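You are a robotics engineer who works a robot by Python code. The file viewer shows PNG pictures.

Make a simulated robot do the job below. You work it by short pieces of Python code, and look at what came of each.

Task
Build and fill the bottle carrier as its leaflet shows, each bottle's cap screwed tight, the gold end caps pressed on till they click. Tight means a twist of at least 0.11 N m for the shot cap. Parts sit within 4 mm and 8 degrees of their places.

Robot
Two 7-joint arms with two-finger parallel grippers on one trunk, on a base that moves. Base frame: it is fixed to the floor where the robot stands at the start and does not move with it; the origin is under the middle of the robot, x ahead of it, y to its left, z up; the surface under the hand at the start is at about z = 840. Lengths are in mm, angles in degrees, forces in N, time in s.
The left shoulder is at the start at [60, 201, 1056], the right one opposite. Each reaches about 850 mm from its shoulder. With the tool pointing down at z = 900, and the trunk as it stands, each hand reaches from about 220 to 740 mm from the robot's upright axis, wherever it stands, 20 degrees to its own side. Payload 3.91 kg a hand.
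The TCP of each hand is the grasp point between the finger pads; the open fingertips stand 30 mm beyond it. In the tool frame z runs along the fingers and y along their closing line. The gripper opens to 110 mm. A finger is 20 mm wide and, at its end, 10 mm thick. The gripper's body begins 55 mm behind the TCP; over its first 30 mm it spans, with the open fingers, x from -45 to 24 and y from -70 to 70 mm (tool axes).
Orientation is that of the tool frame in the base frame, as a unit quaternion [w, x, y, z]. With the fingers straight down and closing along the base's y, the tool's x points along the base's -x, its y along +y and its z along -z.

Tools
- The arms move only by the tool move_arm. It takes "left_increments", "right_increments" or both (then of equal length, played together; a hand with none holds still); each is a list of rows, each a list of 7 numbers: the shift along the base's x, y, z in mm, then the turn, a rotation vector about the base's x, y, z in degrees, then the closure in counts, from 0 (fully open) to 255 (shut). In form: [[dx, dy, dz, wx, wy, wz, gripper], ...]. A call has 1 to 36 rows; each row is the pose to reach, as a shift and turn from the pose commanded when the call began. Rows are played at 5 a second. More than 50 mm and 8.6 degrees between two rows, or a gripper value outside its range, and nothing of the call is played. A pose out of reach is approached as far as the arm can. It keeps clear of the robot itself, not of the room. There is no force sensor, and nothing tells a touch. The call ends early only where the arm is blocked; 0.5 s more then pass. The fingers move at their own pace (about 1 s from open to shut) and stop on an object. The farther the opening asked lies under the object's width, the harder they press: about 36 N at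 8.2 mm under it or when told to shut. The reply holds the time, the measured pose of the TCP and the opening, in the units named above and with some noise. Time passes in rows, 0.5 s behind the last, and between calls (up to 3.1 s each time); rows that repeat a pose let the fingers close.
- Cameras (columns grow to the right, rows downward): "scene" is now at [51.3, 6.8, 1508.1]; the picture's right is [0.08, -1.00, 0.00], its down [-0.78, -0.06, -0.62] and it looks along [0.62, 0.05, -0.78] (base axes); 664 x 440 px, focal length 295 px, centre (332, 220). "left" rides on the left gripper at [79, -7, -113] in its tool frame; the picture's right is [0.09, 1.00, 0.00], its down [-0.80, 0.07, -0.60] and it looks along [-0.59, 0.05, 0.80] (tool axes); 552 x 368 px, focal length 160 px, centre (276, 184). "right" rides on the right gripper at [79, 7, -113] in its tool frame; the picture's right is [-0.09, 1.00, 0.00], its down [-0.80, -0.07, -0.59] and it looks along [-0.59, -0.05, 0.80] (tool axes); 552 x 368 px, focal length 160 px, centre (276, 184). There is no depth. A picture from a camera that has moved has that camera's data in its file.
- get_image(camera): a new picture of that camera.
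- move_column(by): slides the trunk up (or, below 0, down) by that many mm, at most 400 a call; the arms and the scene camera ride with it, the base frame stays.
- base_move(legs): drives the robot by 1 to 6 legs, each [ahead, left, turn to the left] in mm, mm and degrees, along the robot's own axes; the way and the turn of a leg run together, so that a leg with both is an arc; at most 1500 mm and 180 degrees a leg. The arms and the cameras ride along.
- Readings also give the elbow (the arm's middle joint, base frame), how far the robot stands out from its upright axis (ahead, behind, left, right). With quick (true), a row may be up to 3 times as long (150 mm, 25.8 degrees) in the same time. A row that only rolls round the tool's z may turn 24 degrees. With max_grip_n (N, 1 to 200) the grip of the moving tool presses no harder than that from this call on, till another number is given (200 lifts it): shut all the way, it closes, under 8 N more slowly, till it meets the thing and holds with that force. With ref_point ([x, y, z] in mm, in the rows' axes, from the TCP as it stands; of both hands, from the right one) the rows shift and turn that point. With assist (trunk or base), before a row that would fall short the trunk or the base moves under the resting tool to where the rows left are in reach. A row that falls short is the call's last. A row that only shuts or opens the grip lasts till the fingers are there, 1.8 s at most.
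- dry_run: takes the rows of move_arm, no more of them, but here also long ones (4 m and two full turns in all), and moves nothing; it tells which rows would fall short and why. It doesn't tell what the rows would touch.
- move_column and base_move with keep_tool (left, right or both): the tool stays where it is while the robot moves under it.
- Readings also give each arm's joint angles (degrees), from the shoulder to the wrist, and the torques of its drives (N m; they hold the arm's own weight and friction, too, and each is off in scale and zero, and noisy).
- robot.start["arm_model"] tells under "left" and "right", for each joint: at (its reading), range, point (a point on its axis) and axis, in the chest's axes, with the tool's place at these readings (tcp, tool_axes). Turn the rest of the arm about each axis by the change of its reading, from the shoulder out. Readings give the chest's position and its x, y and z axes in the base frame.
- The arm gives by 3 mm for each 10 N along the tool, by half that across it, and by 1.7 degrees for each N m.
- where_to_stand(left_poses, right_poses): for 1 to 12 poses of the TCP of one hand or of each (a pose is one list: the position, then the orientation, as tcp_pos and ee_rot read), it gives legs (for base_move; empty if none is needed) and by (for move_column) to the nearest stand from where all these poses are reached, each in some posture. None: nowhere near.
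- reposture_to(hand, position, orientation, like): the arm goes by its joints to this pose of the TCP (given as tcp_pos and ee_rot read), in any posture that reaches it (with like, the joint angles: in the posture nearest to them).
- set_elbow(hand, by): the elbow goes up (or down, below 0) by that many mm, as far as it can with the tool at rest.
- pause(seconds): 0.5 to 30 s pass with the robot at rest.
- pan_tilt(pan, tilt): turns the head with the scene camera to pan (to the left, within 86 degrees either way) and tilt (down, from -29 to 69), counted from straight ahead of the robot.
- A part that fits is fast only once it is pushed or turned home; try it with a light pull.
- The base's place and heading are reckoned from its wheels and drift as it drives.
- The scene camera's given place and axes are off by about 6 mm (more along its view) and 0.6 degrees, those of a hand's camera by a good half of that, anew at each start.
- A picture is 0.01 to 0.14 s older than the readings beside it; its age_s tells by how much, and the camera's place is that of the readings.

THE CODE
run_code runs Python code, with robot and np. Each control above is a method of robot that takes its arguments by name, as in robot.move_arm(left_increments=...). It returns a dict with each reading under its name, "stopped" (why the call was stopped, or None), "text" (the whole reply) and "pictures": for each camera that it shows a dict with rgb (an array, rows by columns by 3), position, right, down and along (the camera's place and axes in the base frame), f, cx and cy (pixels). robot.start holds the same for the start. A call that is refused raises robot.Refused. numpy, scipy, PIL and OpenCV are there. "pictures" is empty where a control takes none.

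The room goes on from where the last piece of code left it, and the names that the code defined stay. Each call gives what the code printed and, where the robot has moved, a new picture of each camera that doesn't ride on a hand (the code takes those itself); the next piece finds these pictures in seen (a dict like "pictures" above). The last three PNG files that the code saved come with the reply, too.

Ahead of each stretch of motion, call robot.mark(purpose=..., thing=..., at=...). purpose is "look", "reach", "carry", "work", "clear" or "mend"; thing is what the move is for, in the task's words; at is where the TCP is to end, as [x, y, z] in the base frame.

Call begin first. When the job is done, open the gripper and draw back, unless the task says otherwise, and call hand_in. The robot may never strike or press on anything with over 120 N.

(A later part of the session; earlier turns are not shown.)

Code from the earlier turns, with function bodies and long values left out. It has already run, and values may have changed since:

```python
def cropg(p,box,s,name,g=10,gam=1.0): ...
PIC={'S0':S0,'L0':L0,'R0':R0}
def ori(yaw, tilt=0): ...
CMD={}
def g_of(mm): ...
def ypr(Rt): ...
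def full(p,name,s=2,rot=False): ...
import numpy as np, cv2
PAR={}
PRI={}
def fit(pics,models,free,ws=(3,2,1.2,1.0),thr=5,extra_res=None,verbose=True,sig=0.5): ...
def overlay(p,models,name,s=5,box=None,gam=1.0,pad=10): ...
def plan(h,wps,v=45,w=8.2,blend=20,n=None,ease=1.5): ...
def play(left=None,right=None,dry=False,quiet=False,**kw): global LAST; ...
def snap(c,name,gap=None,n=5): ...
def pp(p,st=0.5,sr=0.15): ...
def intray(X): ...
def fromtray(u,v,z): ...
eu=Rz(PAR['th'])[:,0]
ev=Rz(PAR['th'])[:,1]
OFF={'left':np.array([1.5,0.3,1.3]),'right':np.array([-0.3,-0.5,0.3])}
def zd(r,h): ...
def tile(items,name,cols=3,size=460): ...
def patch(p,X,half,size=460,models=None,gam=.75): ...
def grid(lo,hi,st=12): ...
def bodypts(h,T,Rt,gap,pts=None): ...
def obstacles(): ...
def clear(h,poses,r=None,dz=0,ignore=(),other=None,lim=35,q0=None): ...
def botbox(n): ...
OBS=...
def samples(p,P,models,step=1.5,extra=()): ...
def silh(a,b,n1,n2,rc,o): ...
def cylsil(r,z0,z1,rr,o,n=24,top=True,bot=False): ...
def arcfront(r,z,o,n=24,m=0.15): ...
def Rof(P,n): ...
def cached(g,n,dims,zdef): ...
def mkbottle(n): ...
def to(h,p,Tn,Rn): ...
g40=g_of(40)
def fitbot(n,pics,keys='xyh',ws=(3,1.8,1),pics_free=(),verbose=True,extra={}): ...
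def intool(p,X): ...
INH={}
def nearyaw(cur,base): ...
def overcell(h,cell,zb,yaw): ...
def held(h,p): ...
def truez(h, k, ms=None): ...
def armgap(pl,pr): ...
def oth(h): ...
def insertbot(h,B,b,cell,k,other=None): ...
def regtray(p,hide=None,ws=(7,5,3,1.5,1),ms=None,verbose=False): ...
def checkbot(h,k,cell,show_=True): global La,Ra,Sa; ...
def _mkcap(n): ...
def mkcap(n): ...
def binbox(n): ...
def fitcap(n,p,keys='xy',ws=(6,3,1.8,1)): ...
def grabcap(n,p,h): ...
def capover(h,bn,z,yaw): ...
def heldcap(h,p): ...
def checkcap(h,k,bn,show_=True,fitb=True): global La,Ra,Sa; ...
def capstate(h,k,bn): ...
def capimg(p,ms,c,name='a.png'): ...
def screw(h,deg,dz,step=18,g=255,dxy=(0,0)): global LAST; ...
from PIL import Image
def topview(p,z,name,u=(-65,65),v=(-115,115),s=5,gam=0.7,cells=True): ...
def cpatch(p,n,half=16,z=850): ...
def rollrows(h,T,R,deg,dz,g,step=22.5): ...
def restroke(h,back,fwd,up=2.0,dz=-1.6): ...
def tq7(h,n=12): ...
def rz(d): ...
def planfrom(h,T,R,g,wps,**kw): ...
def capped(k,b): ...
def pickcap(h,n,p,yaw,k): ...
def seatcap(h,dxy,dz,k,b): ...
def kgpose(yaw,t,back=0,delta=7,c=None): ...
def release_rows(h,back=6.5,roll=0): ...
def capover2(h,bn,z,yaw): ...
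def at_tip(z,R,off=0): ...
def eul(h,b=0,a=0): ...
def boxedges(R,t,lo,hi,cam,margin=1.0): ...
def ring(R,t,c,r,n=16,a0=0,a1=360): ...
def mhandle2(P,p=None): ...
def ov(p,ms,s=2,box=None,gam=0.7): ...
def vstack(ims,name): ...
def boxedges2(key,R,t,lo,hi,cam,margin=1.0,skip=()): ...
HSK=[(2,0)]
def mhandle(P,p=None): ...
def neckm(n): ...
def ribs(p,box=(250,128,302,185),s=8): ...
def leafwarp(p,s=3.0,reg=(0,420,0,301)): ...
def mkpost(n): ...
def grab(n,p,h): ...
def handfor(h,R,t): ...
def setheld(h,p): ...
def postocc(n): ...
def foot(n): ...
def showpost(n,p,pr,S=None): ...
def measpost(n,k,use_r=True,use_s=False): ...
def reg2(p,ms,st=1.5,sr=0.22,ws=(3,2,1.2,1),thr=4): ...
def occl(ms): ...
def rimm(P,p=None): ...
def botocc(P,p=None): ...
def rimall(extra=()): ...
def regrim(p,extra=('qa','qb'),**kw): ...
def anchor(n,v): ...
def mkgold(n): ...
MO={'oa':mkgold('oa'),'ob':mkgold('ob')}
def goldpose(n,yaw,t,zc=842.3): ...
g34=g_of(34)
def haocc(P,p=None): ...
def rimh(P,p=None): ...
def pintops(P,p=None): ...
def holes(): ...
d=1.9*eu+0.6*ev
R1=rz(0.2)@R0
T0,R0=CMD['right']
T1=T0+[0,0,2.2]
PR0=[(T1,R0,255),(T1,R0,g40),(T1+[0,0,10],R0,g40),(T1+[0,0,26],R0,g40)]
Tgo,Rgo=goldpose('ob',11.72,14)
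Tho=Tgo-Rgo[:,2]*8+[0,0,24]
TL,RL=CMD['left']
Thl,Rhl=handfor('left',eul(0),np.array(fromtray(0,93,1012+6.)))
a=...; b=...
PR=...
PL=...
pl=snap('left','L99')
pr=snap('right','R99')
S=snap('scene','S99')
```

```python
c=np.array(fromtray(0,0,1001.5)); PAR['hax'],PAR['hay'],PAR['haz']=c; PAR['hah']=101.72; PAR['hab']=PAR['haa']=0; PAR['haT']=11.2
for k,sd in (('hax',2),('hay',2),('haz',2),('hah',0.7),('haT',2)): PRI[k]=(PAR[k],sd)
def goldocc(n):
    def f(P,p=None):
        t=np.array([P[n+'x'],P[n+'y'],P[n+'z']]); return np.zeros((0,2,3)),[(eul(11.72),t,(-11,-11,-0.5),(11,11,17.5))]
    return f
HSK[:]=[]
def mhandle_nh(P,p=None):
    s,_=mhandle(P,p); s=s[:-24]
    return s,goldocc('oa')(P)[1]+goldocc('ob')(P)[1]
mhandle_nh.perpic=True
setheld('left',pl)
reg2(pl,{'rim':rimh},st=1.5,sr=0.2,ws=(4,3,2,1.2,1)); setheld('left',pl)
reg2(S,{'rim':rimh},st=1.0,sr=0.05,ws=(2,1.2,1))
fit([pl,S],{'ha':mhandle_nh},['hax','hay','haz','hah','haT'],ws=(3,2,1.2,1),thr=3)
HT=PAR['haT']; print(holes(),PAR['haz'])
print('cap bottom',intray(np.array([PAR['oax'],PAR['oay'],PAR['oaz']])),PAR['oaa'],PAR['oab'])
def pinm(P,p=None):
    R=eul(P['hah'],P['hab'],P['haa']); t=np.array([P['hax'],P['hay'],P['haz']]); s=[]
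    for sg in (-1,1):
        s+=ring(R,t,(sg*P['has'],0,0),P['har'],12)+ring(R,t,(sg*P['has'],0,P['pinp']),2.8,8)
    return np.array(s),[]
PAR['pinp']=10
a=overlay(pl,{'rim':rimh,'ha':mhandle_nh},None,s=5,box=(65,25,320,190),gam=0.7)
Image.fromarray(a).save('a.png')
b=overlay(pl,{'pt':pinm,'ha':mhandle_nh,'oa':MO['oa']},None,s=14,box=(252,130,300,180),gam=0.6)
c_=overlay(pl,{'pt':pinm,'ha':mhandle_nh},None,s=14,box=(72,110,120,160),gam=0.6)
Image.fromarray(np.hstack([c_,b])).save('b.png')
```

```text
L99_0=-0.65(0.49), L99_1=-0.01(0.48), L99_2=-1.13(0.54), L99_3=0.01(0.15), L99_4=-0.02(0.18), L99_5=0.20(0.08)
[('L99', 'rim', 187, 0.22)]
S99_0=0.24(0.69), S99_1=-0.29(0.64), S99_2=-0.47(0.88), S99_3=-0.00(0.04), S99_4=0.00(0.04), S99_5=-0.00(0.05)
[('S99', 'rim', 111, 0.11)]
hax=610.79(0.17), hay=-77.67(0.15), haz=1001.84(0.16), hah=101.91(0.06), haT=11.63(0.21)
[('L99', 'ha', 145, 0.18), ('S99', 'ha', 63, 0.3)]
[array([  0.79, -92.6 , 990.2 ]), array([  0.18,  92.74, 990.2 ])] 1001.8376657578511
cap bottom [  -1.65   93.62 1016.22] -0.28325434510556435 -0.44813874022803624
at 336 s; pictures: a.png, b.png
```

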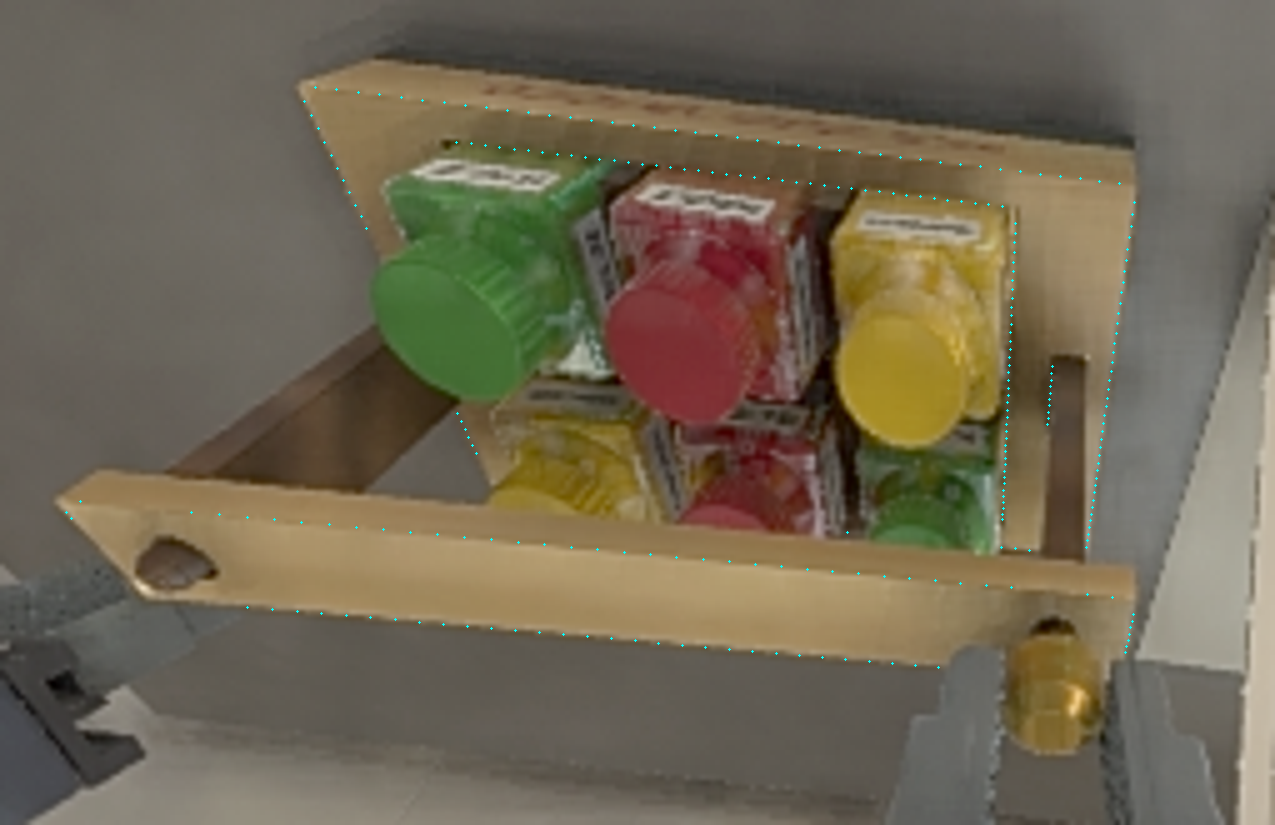

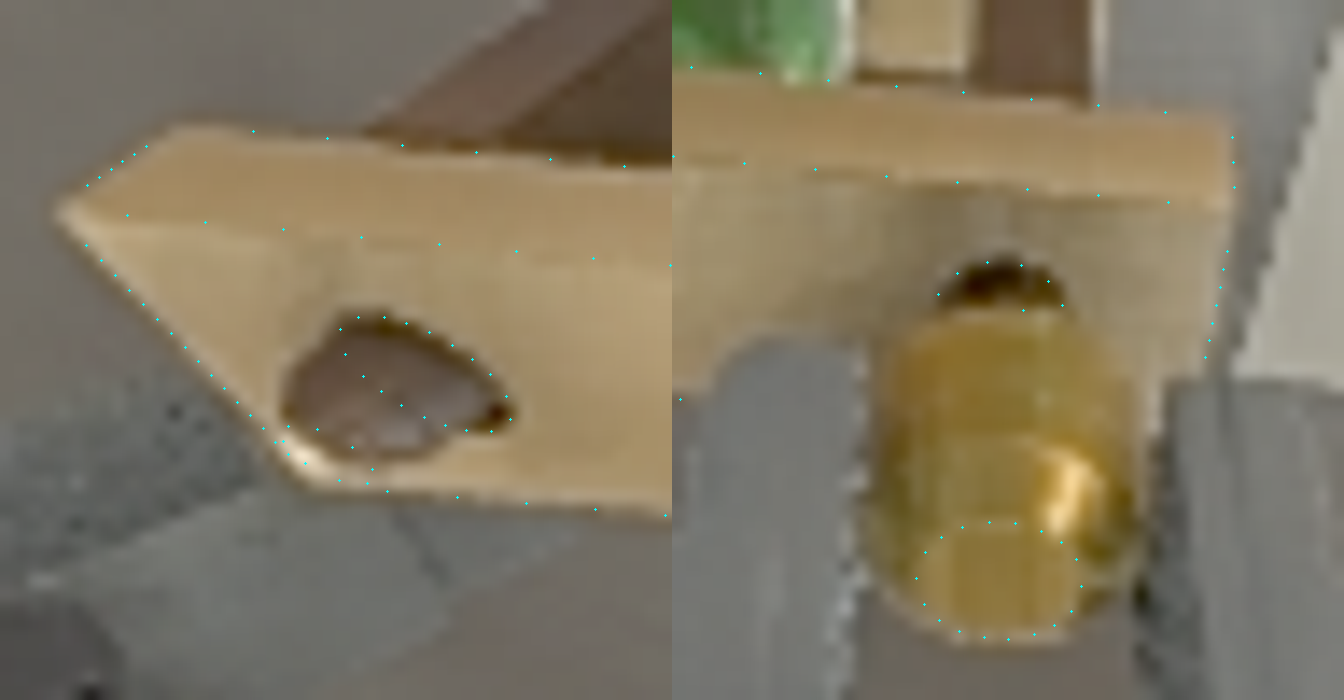

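```python
def meascap(h,n,k,show_=True):
    p=snap(h,h[0].upper()+str(k))
    setheld(h,p); reg2(p,{'rim':rimh,'ha':mhandle_nh},st=1.5,sr=0.2,ws=(3,2,1.2,1)); setheld(h,p)
    g=intray(np.array([PAR[n+'x'],PAR[n+'y'],PAR[n+'z']])); print('cap bottom by grip',g,'over handle',round(g[2]-PAR['haz'],2))
    if show_:
        b=overlay(p,{'ha':mhandle_nh,n:MO[n]},None,s=13,box=(252,130,302,182),gam=0.6)
        Image.fromarray(np.hstack([b,ribs(p,box=(252,130,302,182),s=13)])).save('a.png')
    return p
T0,R0=CMD['left']
d=1.6*eu-0.25*ev
robot.mark(purpose='carry',thing='gold end cap onto the left pin',at=[float(x) for x in T0+d+[0,0,-14]])
r=play(left=[(T0+d+[0,0,-2],R0,255),(T0+d+[0,0,-5],R0,255),(T0+d+[0,0,-8],R0,255),(T0+d+[0,0,-11],R0,255)])
pl=meascap('left','oa',100)
```

```text
t 336.6 stopped None
left read [ 587.9   14.  1039.4] cam [ 586.92   13.88 1040.2 ] ypr [ 11.56 -14.45  -0.63] gap 20.5 q [-52.  48. -25.  92. -10.  42.  43.] elbow [ 305.  109. 1425.]
   dev [0.73 1.62 0.86] read-dev [1.7  1.74 0.06] rot [-0.25 -0.28 -0.12] tq [ -3.17 -10.29  -0.4   -6.77  -0.04  -0.41   0.02]
base [108.9, -14.7, 8.1] chest [107.9, -12.6, 1145.8]
L100_0=-1.18(0.29), L100_1=-0.06(0.35), L100_2=-2.37(0.35), L100_3=-0.22(0.12), L100_4=-0.56(0.09), L100_5=0.19(0.07)
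[('L100', 'rim', 182, 0.22), ('L100', 'ha', 69, 0.3)]
cap bottom by grip [   0.33   93.83 1004.56] over handle 2.73
at 337 s; pictures: scene, a.png
```

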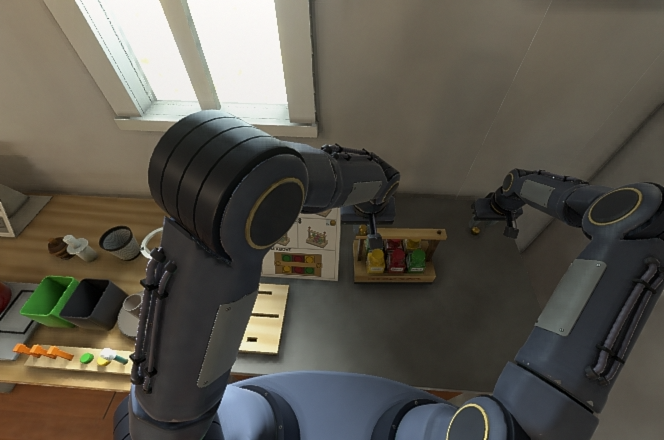

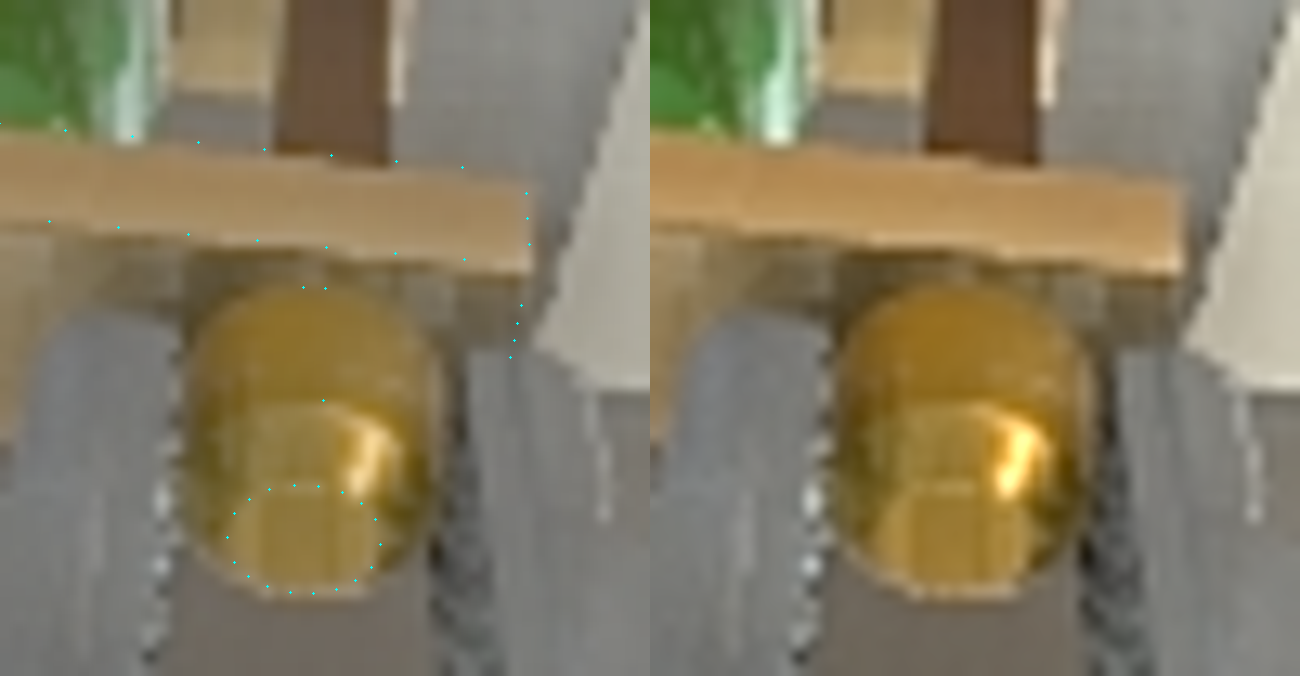

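```python
T0,R0=CMD['left']
robot.mark(purpose='work',thing='press the left gold end cap till it clicks',at=[float(x) for x in T0+[0,0,-3.3]])
r=play(left=[(T0+[0,0,-z],R0,255) for z in (2.5,5.5,8.5,11.5,14)])
pl=meascap('left','oa',101)
```

```text
t 337.8 stopped None
left read [ 587.2   11.2 1036.6] cam [ 588.06   11.43 1036.98] ypr [ 11.62 -15.16  -0.83] gap 20.5 q [-52.  49. -25.  93. -10.  40.  44.] elbow [ 307.  104. 1422.]
   dev [ 1.86 -0.83 11.64] read-dev [ 1.   -1.06 11.26] rot [-0.29 -1.01 -0.12] tq [-0.73 -2.93 -0.05  1.49  0.41  0.41  0.11]
base [108.9, -14.6, 8.1] chest [106.6, -14.5, 1146.3]
L101_0=-2.24(0.31), L101_1=-0.14(0.34), L101_2=-1.47(0.36), L101_3=-0.07(0.11), L101_4=-0.39(0.10), L101_5=0.13(0.07)
[('L101', 'rim', 182, 0.19), ('L101', 'ha', 69, 0.32)]
cap bottom by grip [   0.22   91.32 1002.31] over handle 0.47
at 338 s; pictures: scene, a.png
```

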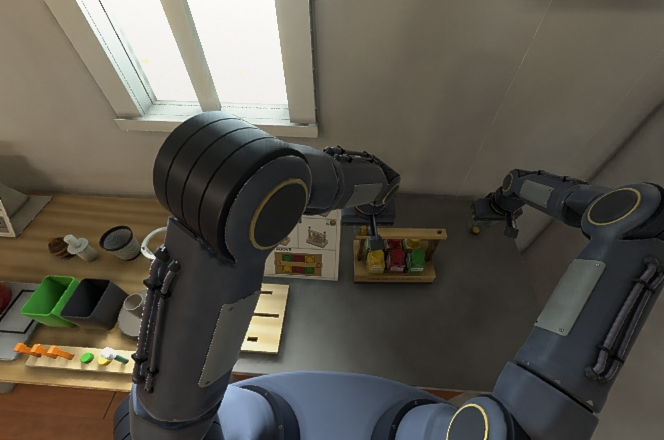

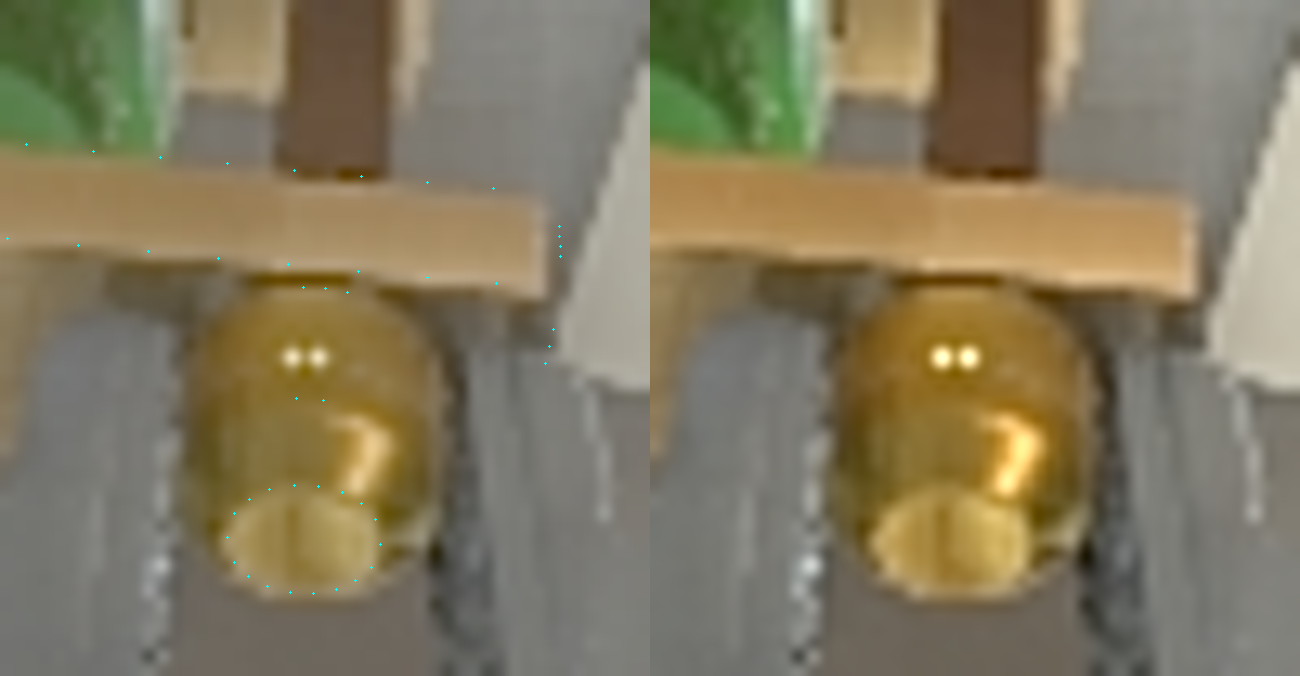

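```python
T0,R0=CMD['left']
robot.mark(purpose='work',thing='light pull on the left gold end cap',at=[float(x) for x in T0+[0,0,15]])
r=play(left=[(T0+[0,0,z],R0,255) for z in (4,9,13,15.3)])
pl=meascap('left','oa',102,show_=False)
Image.fromarray(np.hstack([ribs(PIC[k],box=(256,85,300,182),s=10) for k in ('L100','L101','L102')])).save('a.png')
```

```text
t 339.1 stopped None
left read [ 586.2   12.8 1041.1] cam [ 587.44   12.1  1041.54] ypr [ 11.73 -14.59  -0.8 ] gap 20.5 q [-53.  48. -25.  92. -10.  42.  44.] elbow [ 302.  108. 1423.]
   dev [ 1.24 -0.16  0.91] read-dev [0.   0.54 0.46] rot [-0.38 -0.45  0.  ] tq [ -3.53 -10.41  -0.62  -6.92  -0.03  -0.26   0.05]
base [108.9, -14.7, 8.1] chest [108.1, -12.9, 1145.8]
L102_0=-2.39(0.33), L102_1=-0.09(0.35), L102_2=-1.85(0.38), L102_3=0.08(0.12), L102_4=-0.33(0.11), L102_5=0.10(0.07)
[('L102', 'rim', 180, 0.19), ('L102', 'ha', 66, 0.32)]
cap bottom by grip [  -0.74   92.3  1006.43] over handle 4.59
at 339 s; pictures: scene, a.png
```

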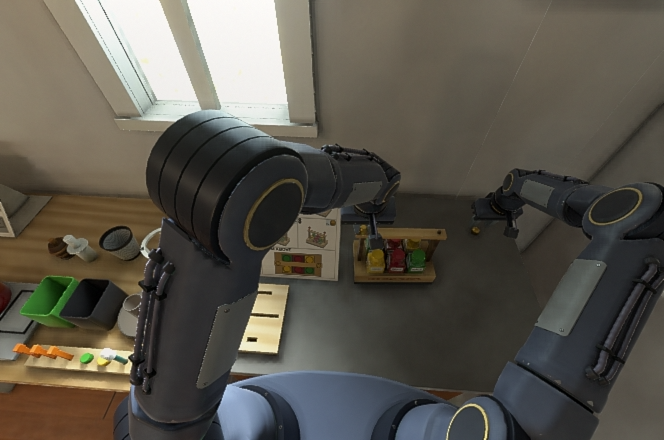

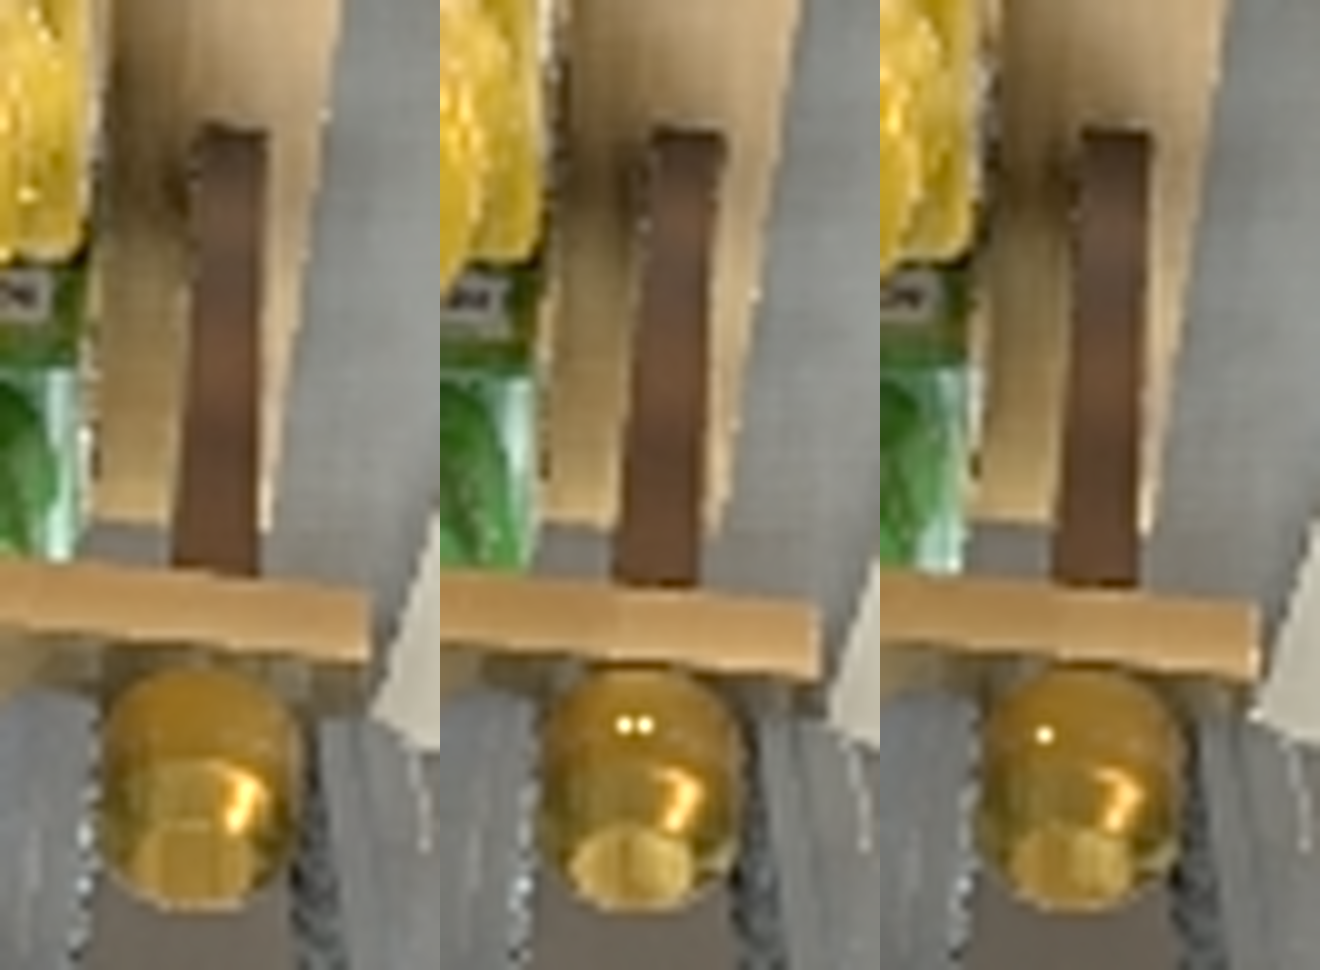

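```python
pr=snap('right','R103')
for k in 'xy': PRI['ob'+k]=(PAR['ob'+k],5)
fit([pr],{'ob':MO['ob']},['obx','oby'],ws=(5,3,1.5,1),thr=4)
print(intool(pr,np.array([PAR['obx'],PAR['oby'],847])))
tile([patch(pr,np.array([PAR['obx'],PAR['oby'],848]),22,gam=0.7,models={'ob':MO['ob']})],'b.png',cols=1)
T0,R0=CMD['left']
d=0.6*eu+0.7*ev
robot.mark(purpose='work',thing='push the left post and its end cap back down',at=[float(x) for x in T0+d+[0,0,-4.5]])
r=play(left=[(T0+d+[0,0,-z],R0,255) for z in (2.5,5,7)])
pl=meascap('left','oa',104,show_=False)
Image.fromarray(np.hstack([ribs(PIC[k],box=(256,85,300,182),s=10) for k in ('L101','L102','L104')])).save('a.png')
```

```text
obx=785.00(0.15), oby=-321.38(0.14)
[('R103', 'ob', 64, 0.25)]
[ 7.34 -2.66 59.55]
t 339.9 stopped None
left read [ 587.1   13.1 1037.5] cam [ 587.95   12.06 1038.43] ypr [ 11.48 -14.57  -0.43] gap 20.5 q [-52.  49. -25.  92. -10.  42.  43.] elbow [ 308.  105. 1425.]
   dev [ 1.31 -1.01  4.79] read-dev [0.46 0.03 3.86] rot [-0.04 -0.35 -0.15] tq [-2.3  -8.13 -0.67 -5.04 -0.08 -0.01  0.08]
base [108.9, -14.7, 8.1] chest [107.6, -13.0, 1146.1]
L104_0=-1.84(0.29), L104_1=0.03(0.35), L104_2=-2.67(0.35), L104_3=-0.14(0.12), L104_4=-0.38(0.09), L104_5=0.20(0.07)
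[('L104', 'rim', 186, 0.2), ('L104', 'ha', 70, 0.34)]
cap bottom by grip [   0.31   92.24 1002.49] over handle 0.65
at 340 s; pictures: scene, b.png, a.png
```

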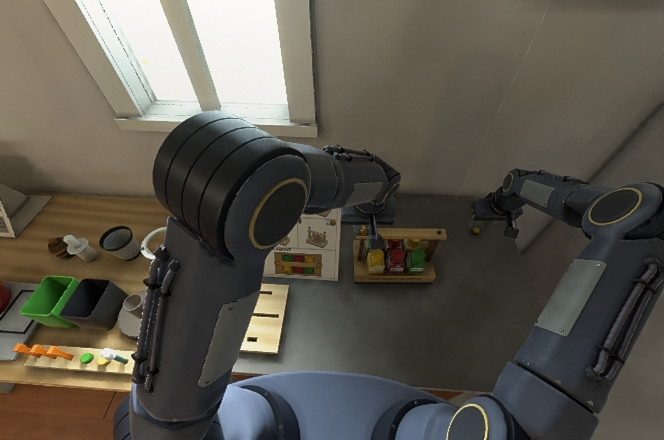

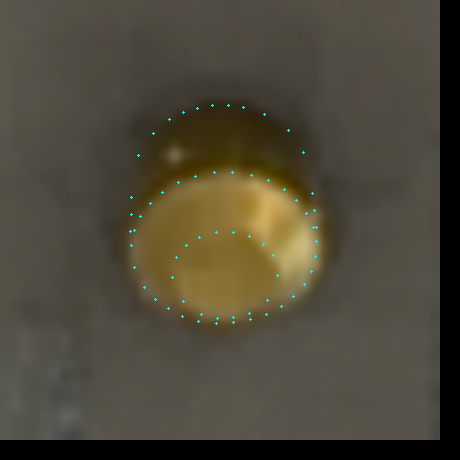

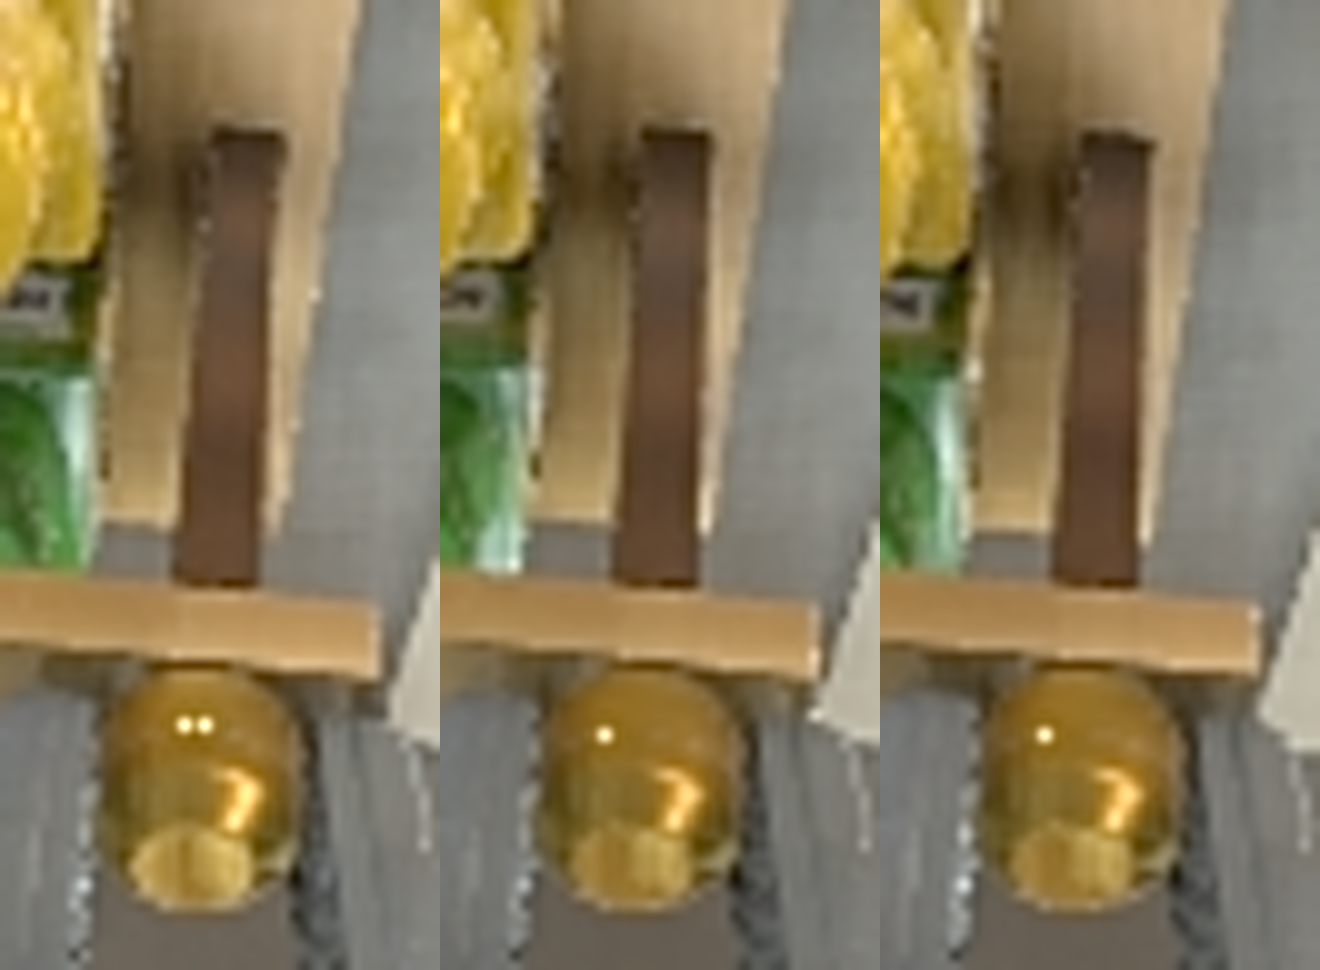

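```python
T0,R0=CMD['left']; T1=T0+[0,0,3.2]
robot.mark(purpose='clear',thing='left gold end cap',at=[470.,95.,1090.])
r=play(left=[(T1,R0,255),(T1,R0,g34)],quiet=True)
INH.pop('left',None)
Tl=np.array([470,95,1090.])
PL=[(T1+[0,0,8],R0,g34)]+planfrom('left',T1+[0,0,8],R0,g34,[(T1+[-8,0,32],R0,g_of(45)),(Tl,ori(5,14),0)],v=32,blend=15)
clear('left',PL,lim=40)
Tgo,Rgo=goldpose('ob',11.72,14)
Tc,Rc=to('right',pr,Tgo,Rgo); print(Tc,ypr(Rc))
PR=plan('right',[(Tc,Rc,g_of(31))],v=9,n=len(PL))
robot.mark(purpose='reach',thing='second gold end cap (right hand); left hand draws back',at=[float(x) for x in Tgo])
r=play(left=PL,right=PR,quiet=True)
r=play(right=[(Tc,Rc,255)],max_grip_n=200)
pr=snap('right','R105'); pl=snap('left','L105')
PAR['obh']=0.
for k in 'xy': PRI['ob'+k]=(PAR['ob'+k],4)
PRI['obz']=(840.5,1.0)
fit([pr],{'ob':MO['ob']},['obx','oby','obz'],ws=(3,2,1.2,1),thr=3)
grab('ob',pr,'right')
tile([patch(pr,np.array([PAR['obx'],PAR['oby'],848]),22,gam=0.6,models={'ob':MO['ob']},size=660),patch(pr,np.array([PAR['obx'],PAR['oby'],848]),22,gam=0.6,size=660)],'a.png',cols=2,size=660)
full(pl,'b.png',2)
```

```text
left 8 rows; ik err 0.0 min elbow 92.0 J7 41.0 43.0 end [-60.  22. -30. 118. -19.  41.  41.] {'fing-qb': (11, 0), 'fing-ha': (11, 0)}
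[ 779.28 -324.54  872.38] [ 11.44 -13.83  -0.13]
t 343.7 stopped None
right read [ 778.5 -323.5  872.9] cam [ 779.19 -323.17  873.25] ypr [ 11.64 -13.94  -0.07] gap 20.1 q [ 26.  60.   6.  63. -26.  39. -12.] elbow [ 478. -341. 1260.]
   dev [-0.09  1.37  0.87] read-dev [-0.78  1.04  0.52] rot [ 0.07 -0.1   0.22] tq [ -5.82 -26.54   1.52  -5.67   0.01  -0.02   0.06]
base [108.9, -14.7, 8.1] chest [107.6, -12.5, 1145.9]
obx=784.74(0.73), oby=-322.27(0.23), obz=841.33(0.77)
[('R105', 'ob', 52, 0.23)]
in hand [ 2.24 -0.19 32.33] [-168.03  -13.67  177.21]
at 344 s; pictures: scene, a.png, b.png
```

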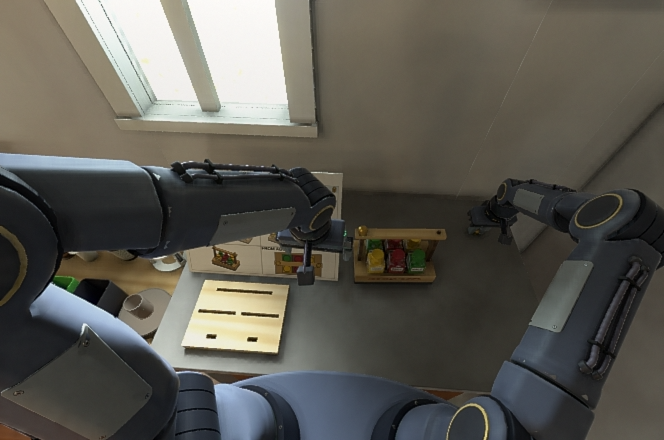

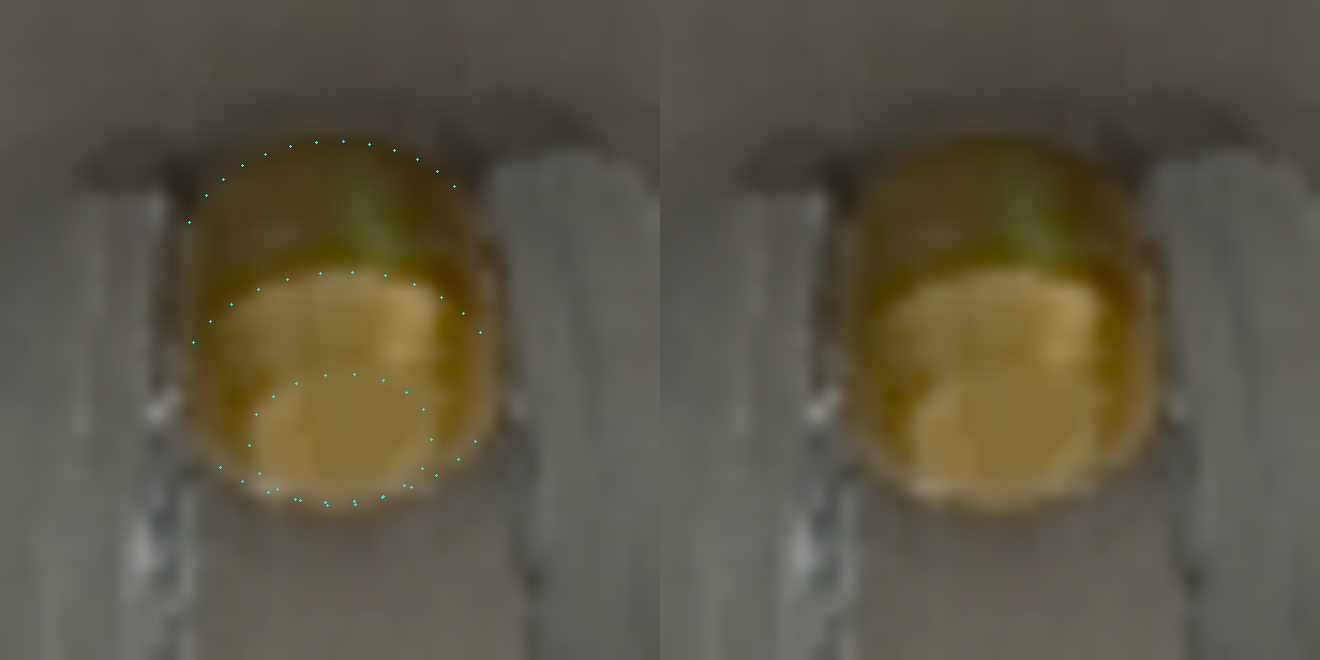

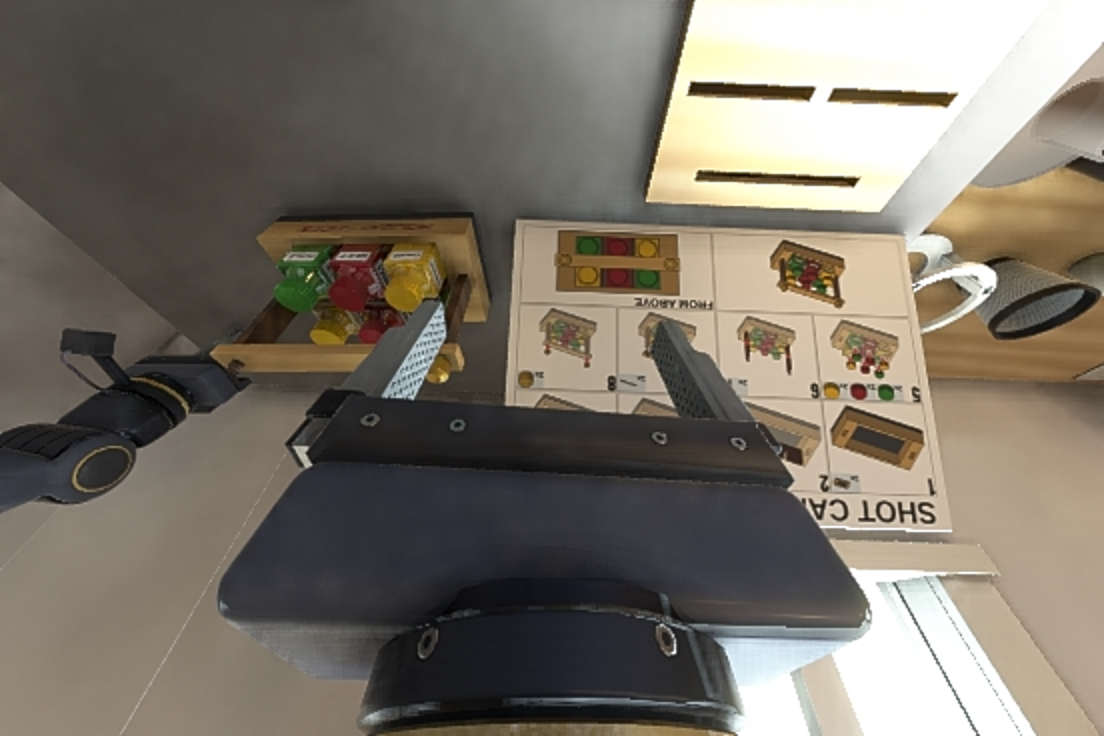

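```python
OBS['oa']=(eul(11.72),np.array(fromtray(0,93,0.)),(-11,-11,1000),(11,11,1020))
Th,Rh=handfor('right',eul(0),np.array(fromtray(0.2,-92.9,1010.3+6.5))); print(Th,ypr(Rh))
T0,R0=CMD['right']
P=plan('right',[(T0+[0,0,25],R0,255),(np.array([735,-280,1035.]),R0,255),(Th+np.array([20,-20,10]),Rh,255),(Th-OFF['right'],Rh,255)],v=36,blend=25)
clear('right',P,other='left',lim=45)
robot.mark(purpose='carry',thing='gold end cap to the right pin',at=[float(x) for x in Th])
r=play(right=P)
pr=snap('right','R106'); S=snap('scene','S106')
setheld('right',pr); reg2(pr,{'rim':rimh},st=1.5,sr=0.2,ws=(4,3,2,1.2,1)); setheld('right',pr)
reg2(S,{'rim':rimh},st=1.0,sr=0.05,ws=(2,1.2,1))
PRI['haz']=(1001.8,0.5)
fit([pr,S],{'ha':mhandle_nh},['hax','hay','haz','hah'],ws=(3,2,1.2,1),thr=3)
print(holes(),PAR['haz'])
print('cap bottom',intray(np.array([PAR['obx'],PAR['oby'],PAR['obz']])),PAR['oba'],PAR['obb'])
PAR['pinp']=8.5
Image.fromarray(overlay(pr,{'rim':rimh,'ha':mhandle_nh},None,s=5,box=(230,15,490,190),gam=0.7)).save('a.png')
Image.fromarray(np.hstack([overlay(pr,{'pt':pinm,'ob':MO['ob']},None,s=13,box=(252,128,302,182),gam=0.6),ribs(pr,box=(252,128,302,182),s=13)])).save('b.png')
```

```text
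[ 623.86 -169.66 1048.72] [ 11.64 -13.94  -0.07]
right 11 rows; ik err 0.0 min elbow 62.0 J7 -12.0 19.0 end [  2.  25.   4. 105. -33.  40.  19.] {'fing-table': (12, 0), 'fing-qa': (4, 10), 'fing-ha': (15, 10)}
t 346.7 stopped None
right read [ 624.7 -168.9 1049.3] cam [ 625.5  -169.04 1049.87] ypr [ 11.65 -14.    -0.13] gap 20.1 q [  2.  25.   4. 105. -33.  41.  19.] elbow [ 347. -292. 1430.]
   dev [1.14 0.62 1.64] read-dev [0.34 0.76 1.08] rot [-0.04 -0.07 -0.  ] tq [ -3.7  -16.31   1.52  -6.67  -0.04  -0.03   0.04]
base [108.9, -14.7, 8.1] chest [107.8, -12.2, 1146.0]
R106_0=-2.47(0.53), R106_1=0.10(0.48), R106_2=-1.21(0.57), R106_3=-0.09(0.16), R106_4=0.14(0.18), R106_5=-0.12(0.08)
[('R106', 'rim', 175, 0.22)]
S106_0=0.64(0.68), S106_1=-0.42(0.62), S106_2=-0.50(0.87), S106_3=-0.00(0.04), S106_4=-0.01(0.04), S106_5=-0.01(0.05)
[('S106', 'rim', 138, 0.2)]
hax=611.44(0.14), hay=-76.75(0.21), haz=1001.12(0.21), hah=101.94(0.06)
[('R106', 'ha', 128, 0.2), ('S106', 'ha', 124, 0.2)]
[array([  1.66, -91.82, 989.49]), array([  0.96,  93.51, 989.49])] 1001.1221983497098
cap bottom [  -0.52  -92.11 1016.72] -0.13393104554172525 0.06794212033383151
at 347 s; pictures: scene, a.png, b.png
```

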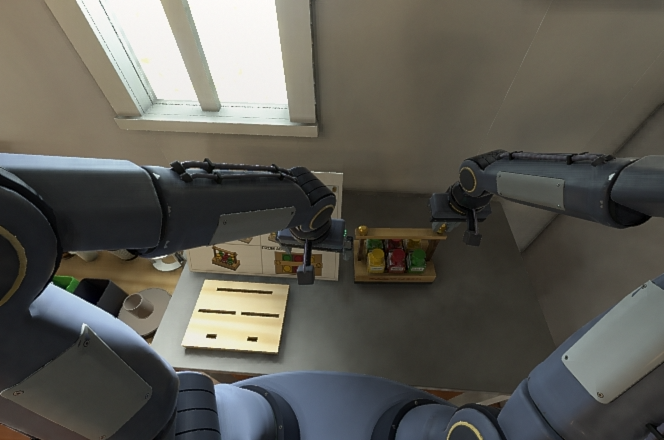

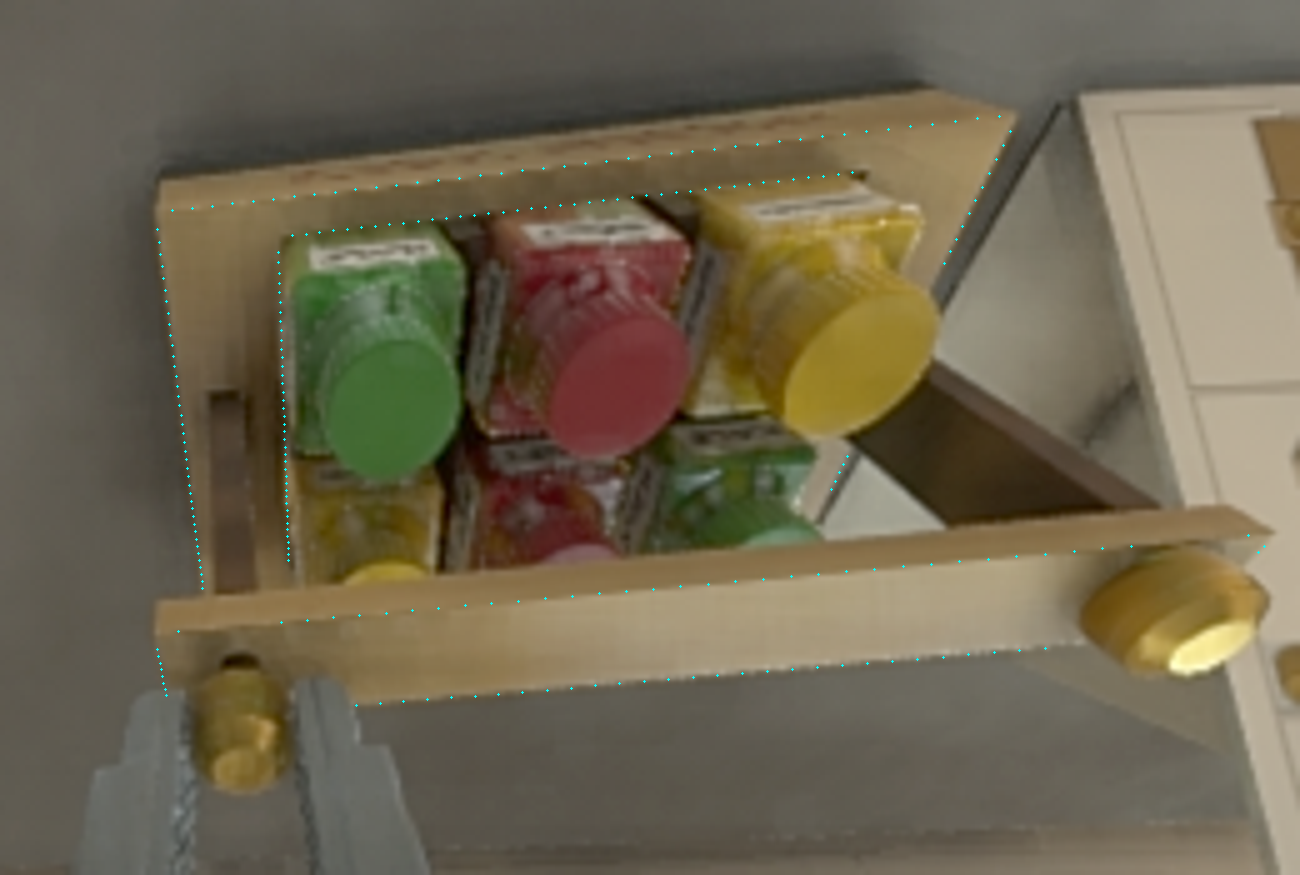

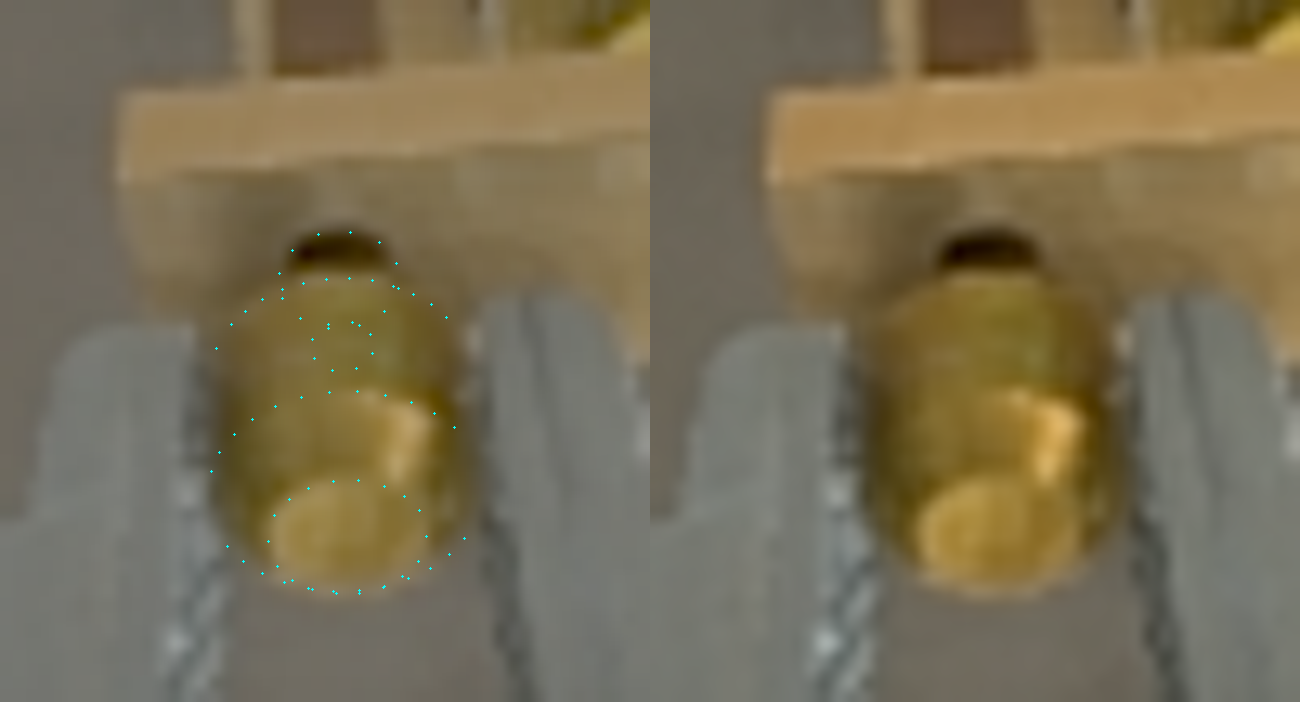

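```python
T0,R0=CMD['right']; T0=T0.copy(); R0=R0.copy()
d=1.6*eu+0.2*ev
rows=[(T0+d+np.array([0,0,dz]),R0,255) for dz in (-2,-5,-8,-11.5)]
robot.mark(purpose='carry',thing='second gold end cap onto the right post',at=[float(x) for x in rows[-1][0]])
r=play(right=rows)
p=meascap('right','ob',107)
print(CMD['right'][0])
```

```text
t 347.8 stopped None
right read [ 626.5 -168.9 1038.1] cam [ 626.53 -167.33 1039.  ] ypr [ 11.55 -14.08  -0.09] gap 20.1 q [  2.  26.   3. 105. -34.  39.  20.] elbow [ 354. -291. 1429.]
   dev [0.64 1.81 2.27] read-dev [0.62 0.24 1.38] rot [ 0.01 -0.13 -0.1 ] tq [ -3.52 -14.16   0.98  -4.95  -0.1   -0.03   0.1 ]
base [108.9, -14.7, 8.1] chest [107.7, -12.2, 1146.1]
R107_0=-2.98(0.34), R107_1=-2.56(0.31), R107_2=-1.56(0.35), R107_3=0.35(0.11), R107_4=-0.38(0.10), R107_5=-0.11(0.07)
[('R107', 'rim', 177, 0.12), ('R107', 'ha', 69, 0.29)]
cap bottom by grip [   0.17  -92.95 1005.57] over handle 4.45
[ 625.88 -169.14 1036.72]
at 348 s; pictures: scene, a.png
```

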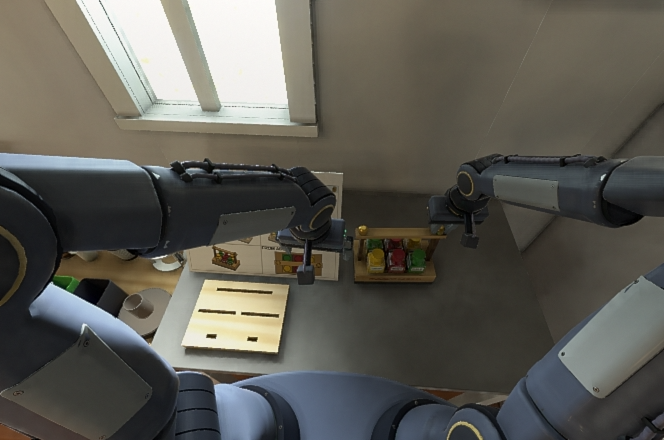

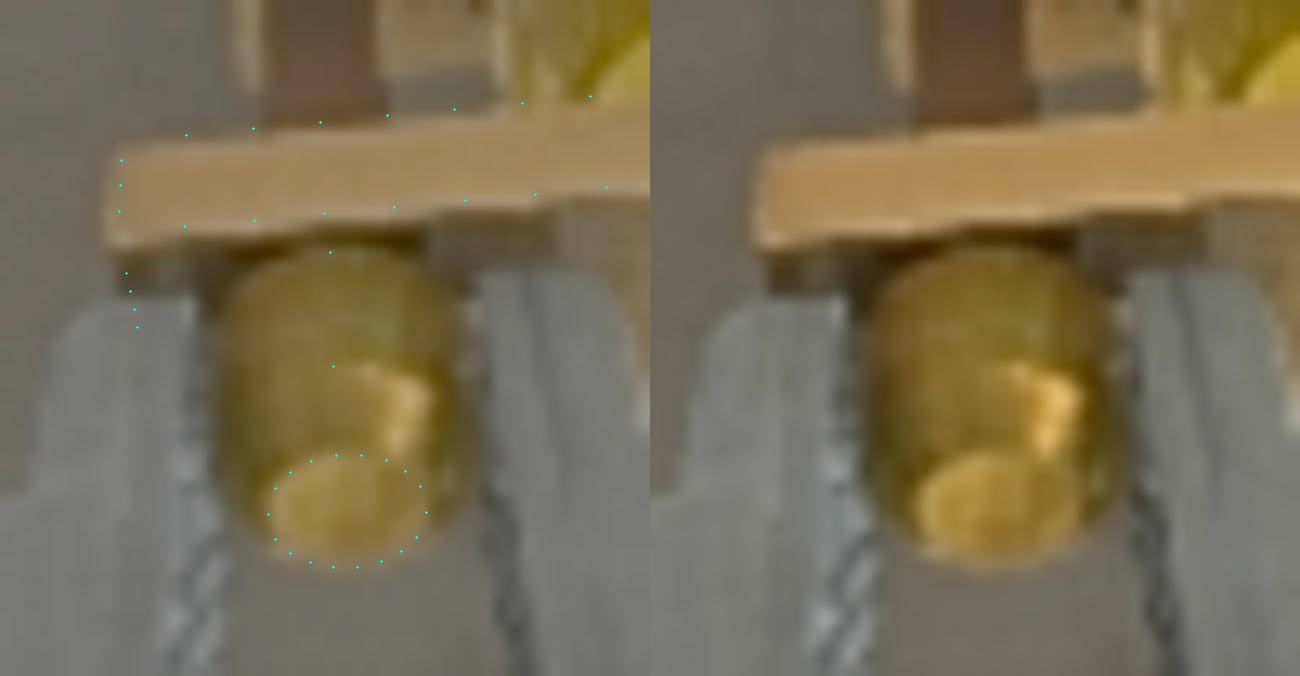

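```python
T1,R1=CMD['right']; T1=T1.copy()
rows=[(T1+np.array([0,0,dz]),R1,255) for dz in (-3,-6,-9,-12,-15)]
robot.mark(purpose='work',thing='press the second gold end cap on till it clicks',at=[float(x) for x in (T1+np.array([0,0,-4]))])
r=play(right=rows)
p=meascap('right','ob',108)
print(CMD['right'][0])
```

```text
t 349.1 stopped None
right read [ 626.9 -167.6 1036.3] cam [ 626.66 -167.   1036.2 ] ypr [ 11.61 -14.95  -0.12] gap 20.5 q [  2.  27.   3. 106. -34.  37.  20.] elbow [ 358. -291. 1428.]
   dev [ 0.78  2.14 14.48] read-dev [ 1.02  1.54 14.58] rot [ 0.16 -1.   -0.05] tq [ 0.44  0.22 -1.36  3.83  0.21  0.88  0.06]
base [108.9, -14.7, 8.1] chest [104.8, -12.8, 1145.1]
R108_0=-2.09(0.33), R108_1=-1.59(0.29), R108_2=-2.56(0.33), R108_3=0.45(0.11), R108_4=-0.46(0.10), R108_5=-0.08(0.07)
[('R108', 'rim', 179, 0.21), ('R108', 'ha', 65, 0.29)]
cap bottom by grip [   1.97  -91.84 1001.89] over handle 0.76
[ 625.88 -169.14 1021.72]
at 349 s; pictures: scene, a.png
```

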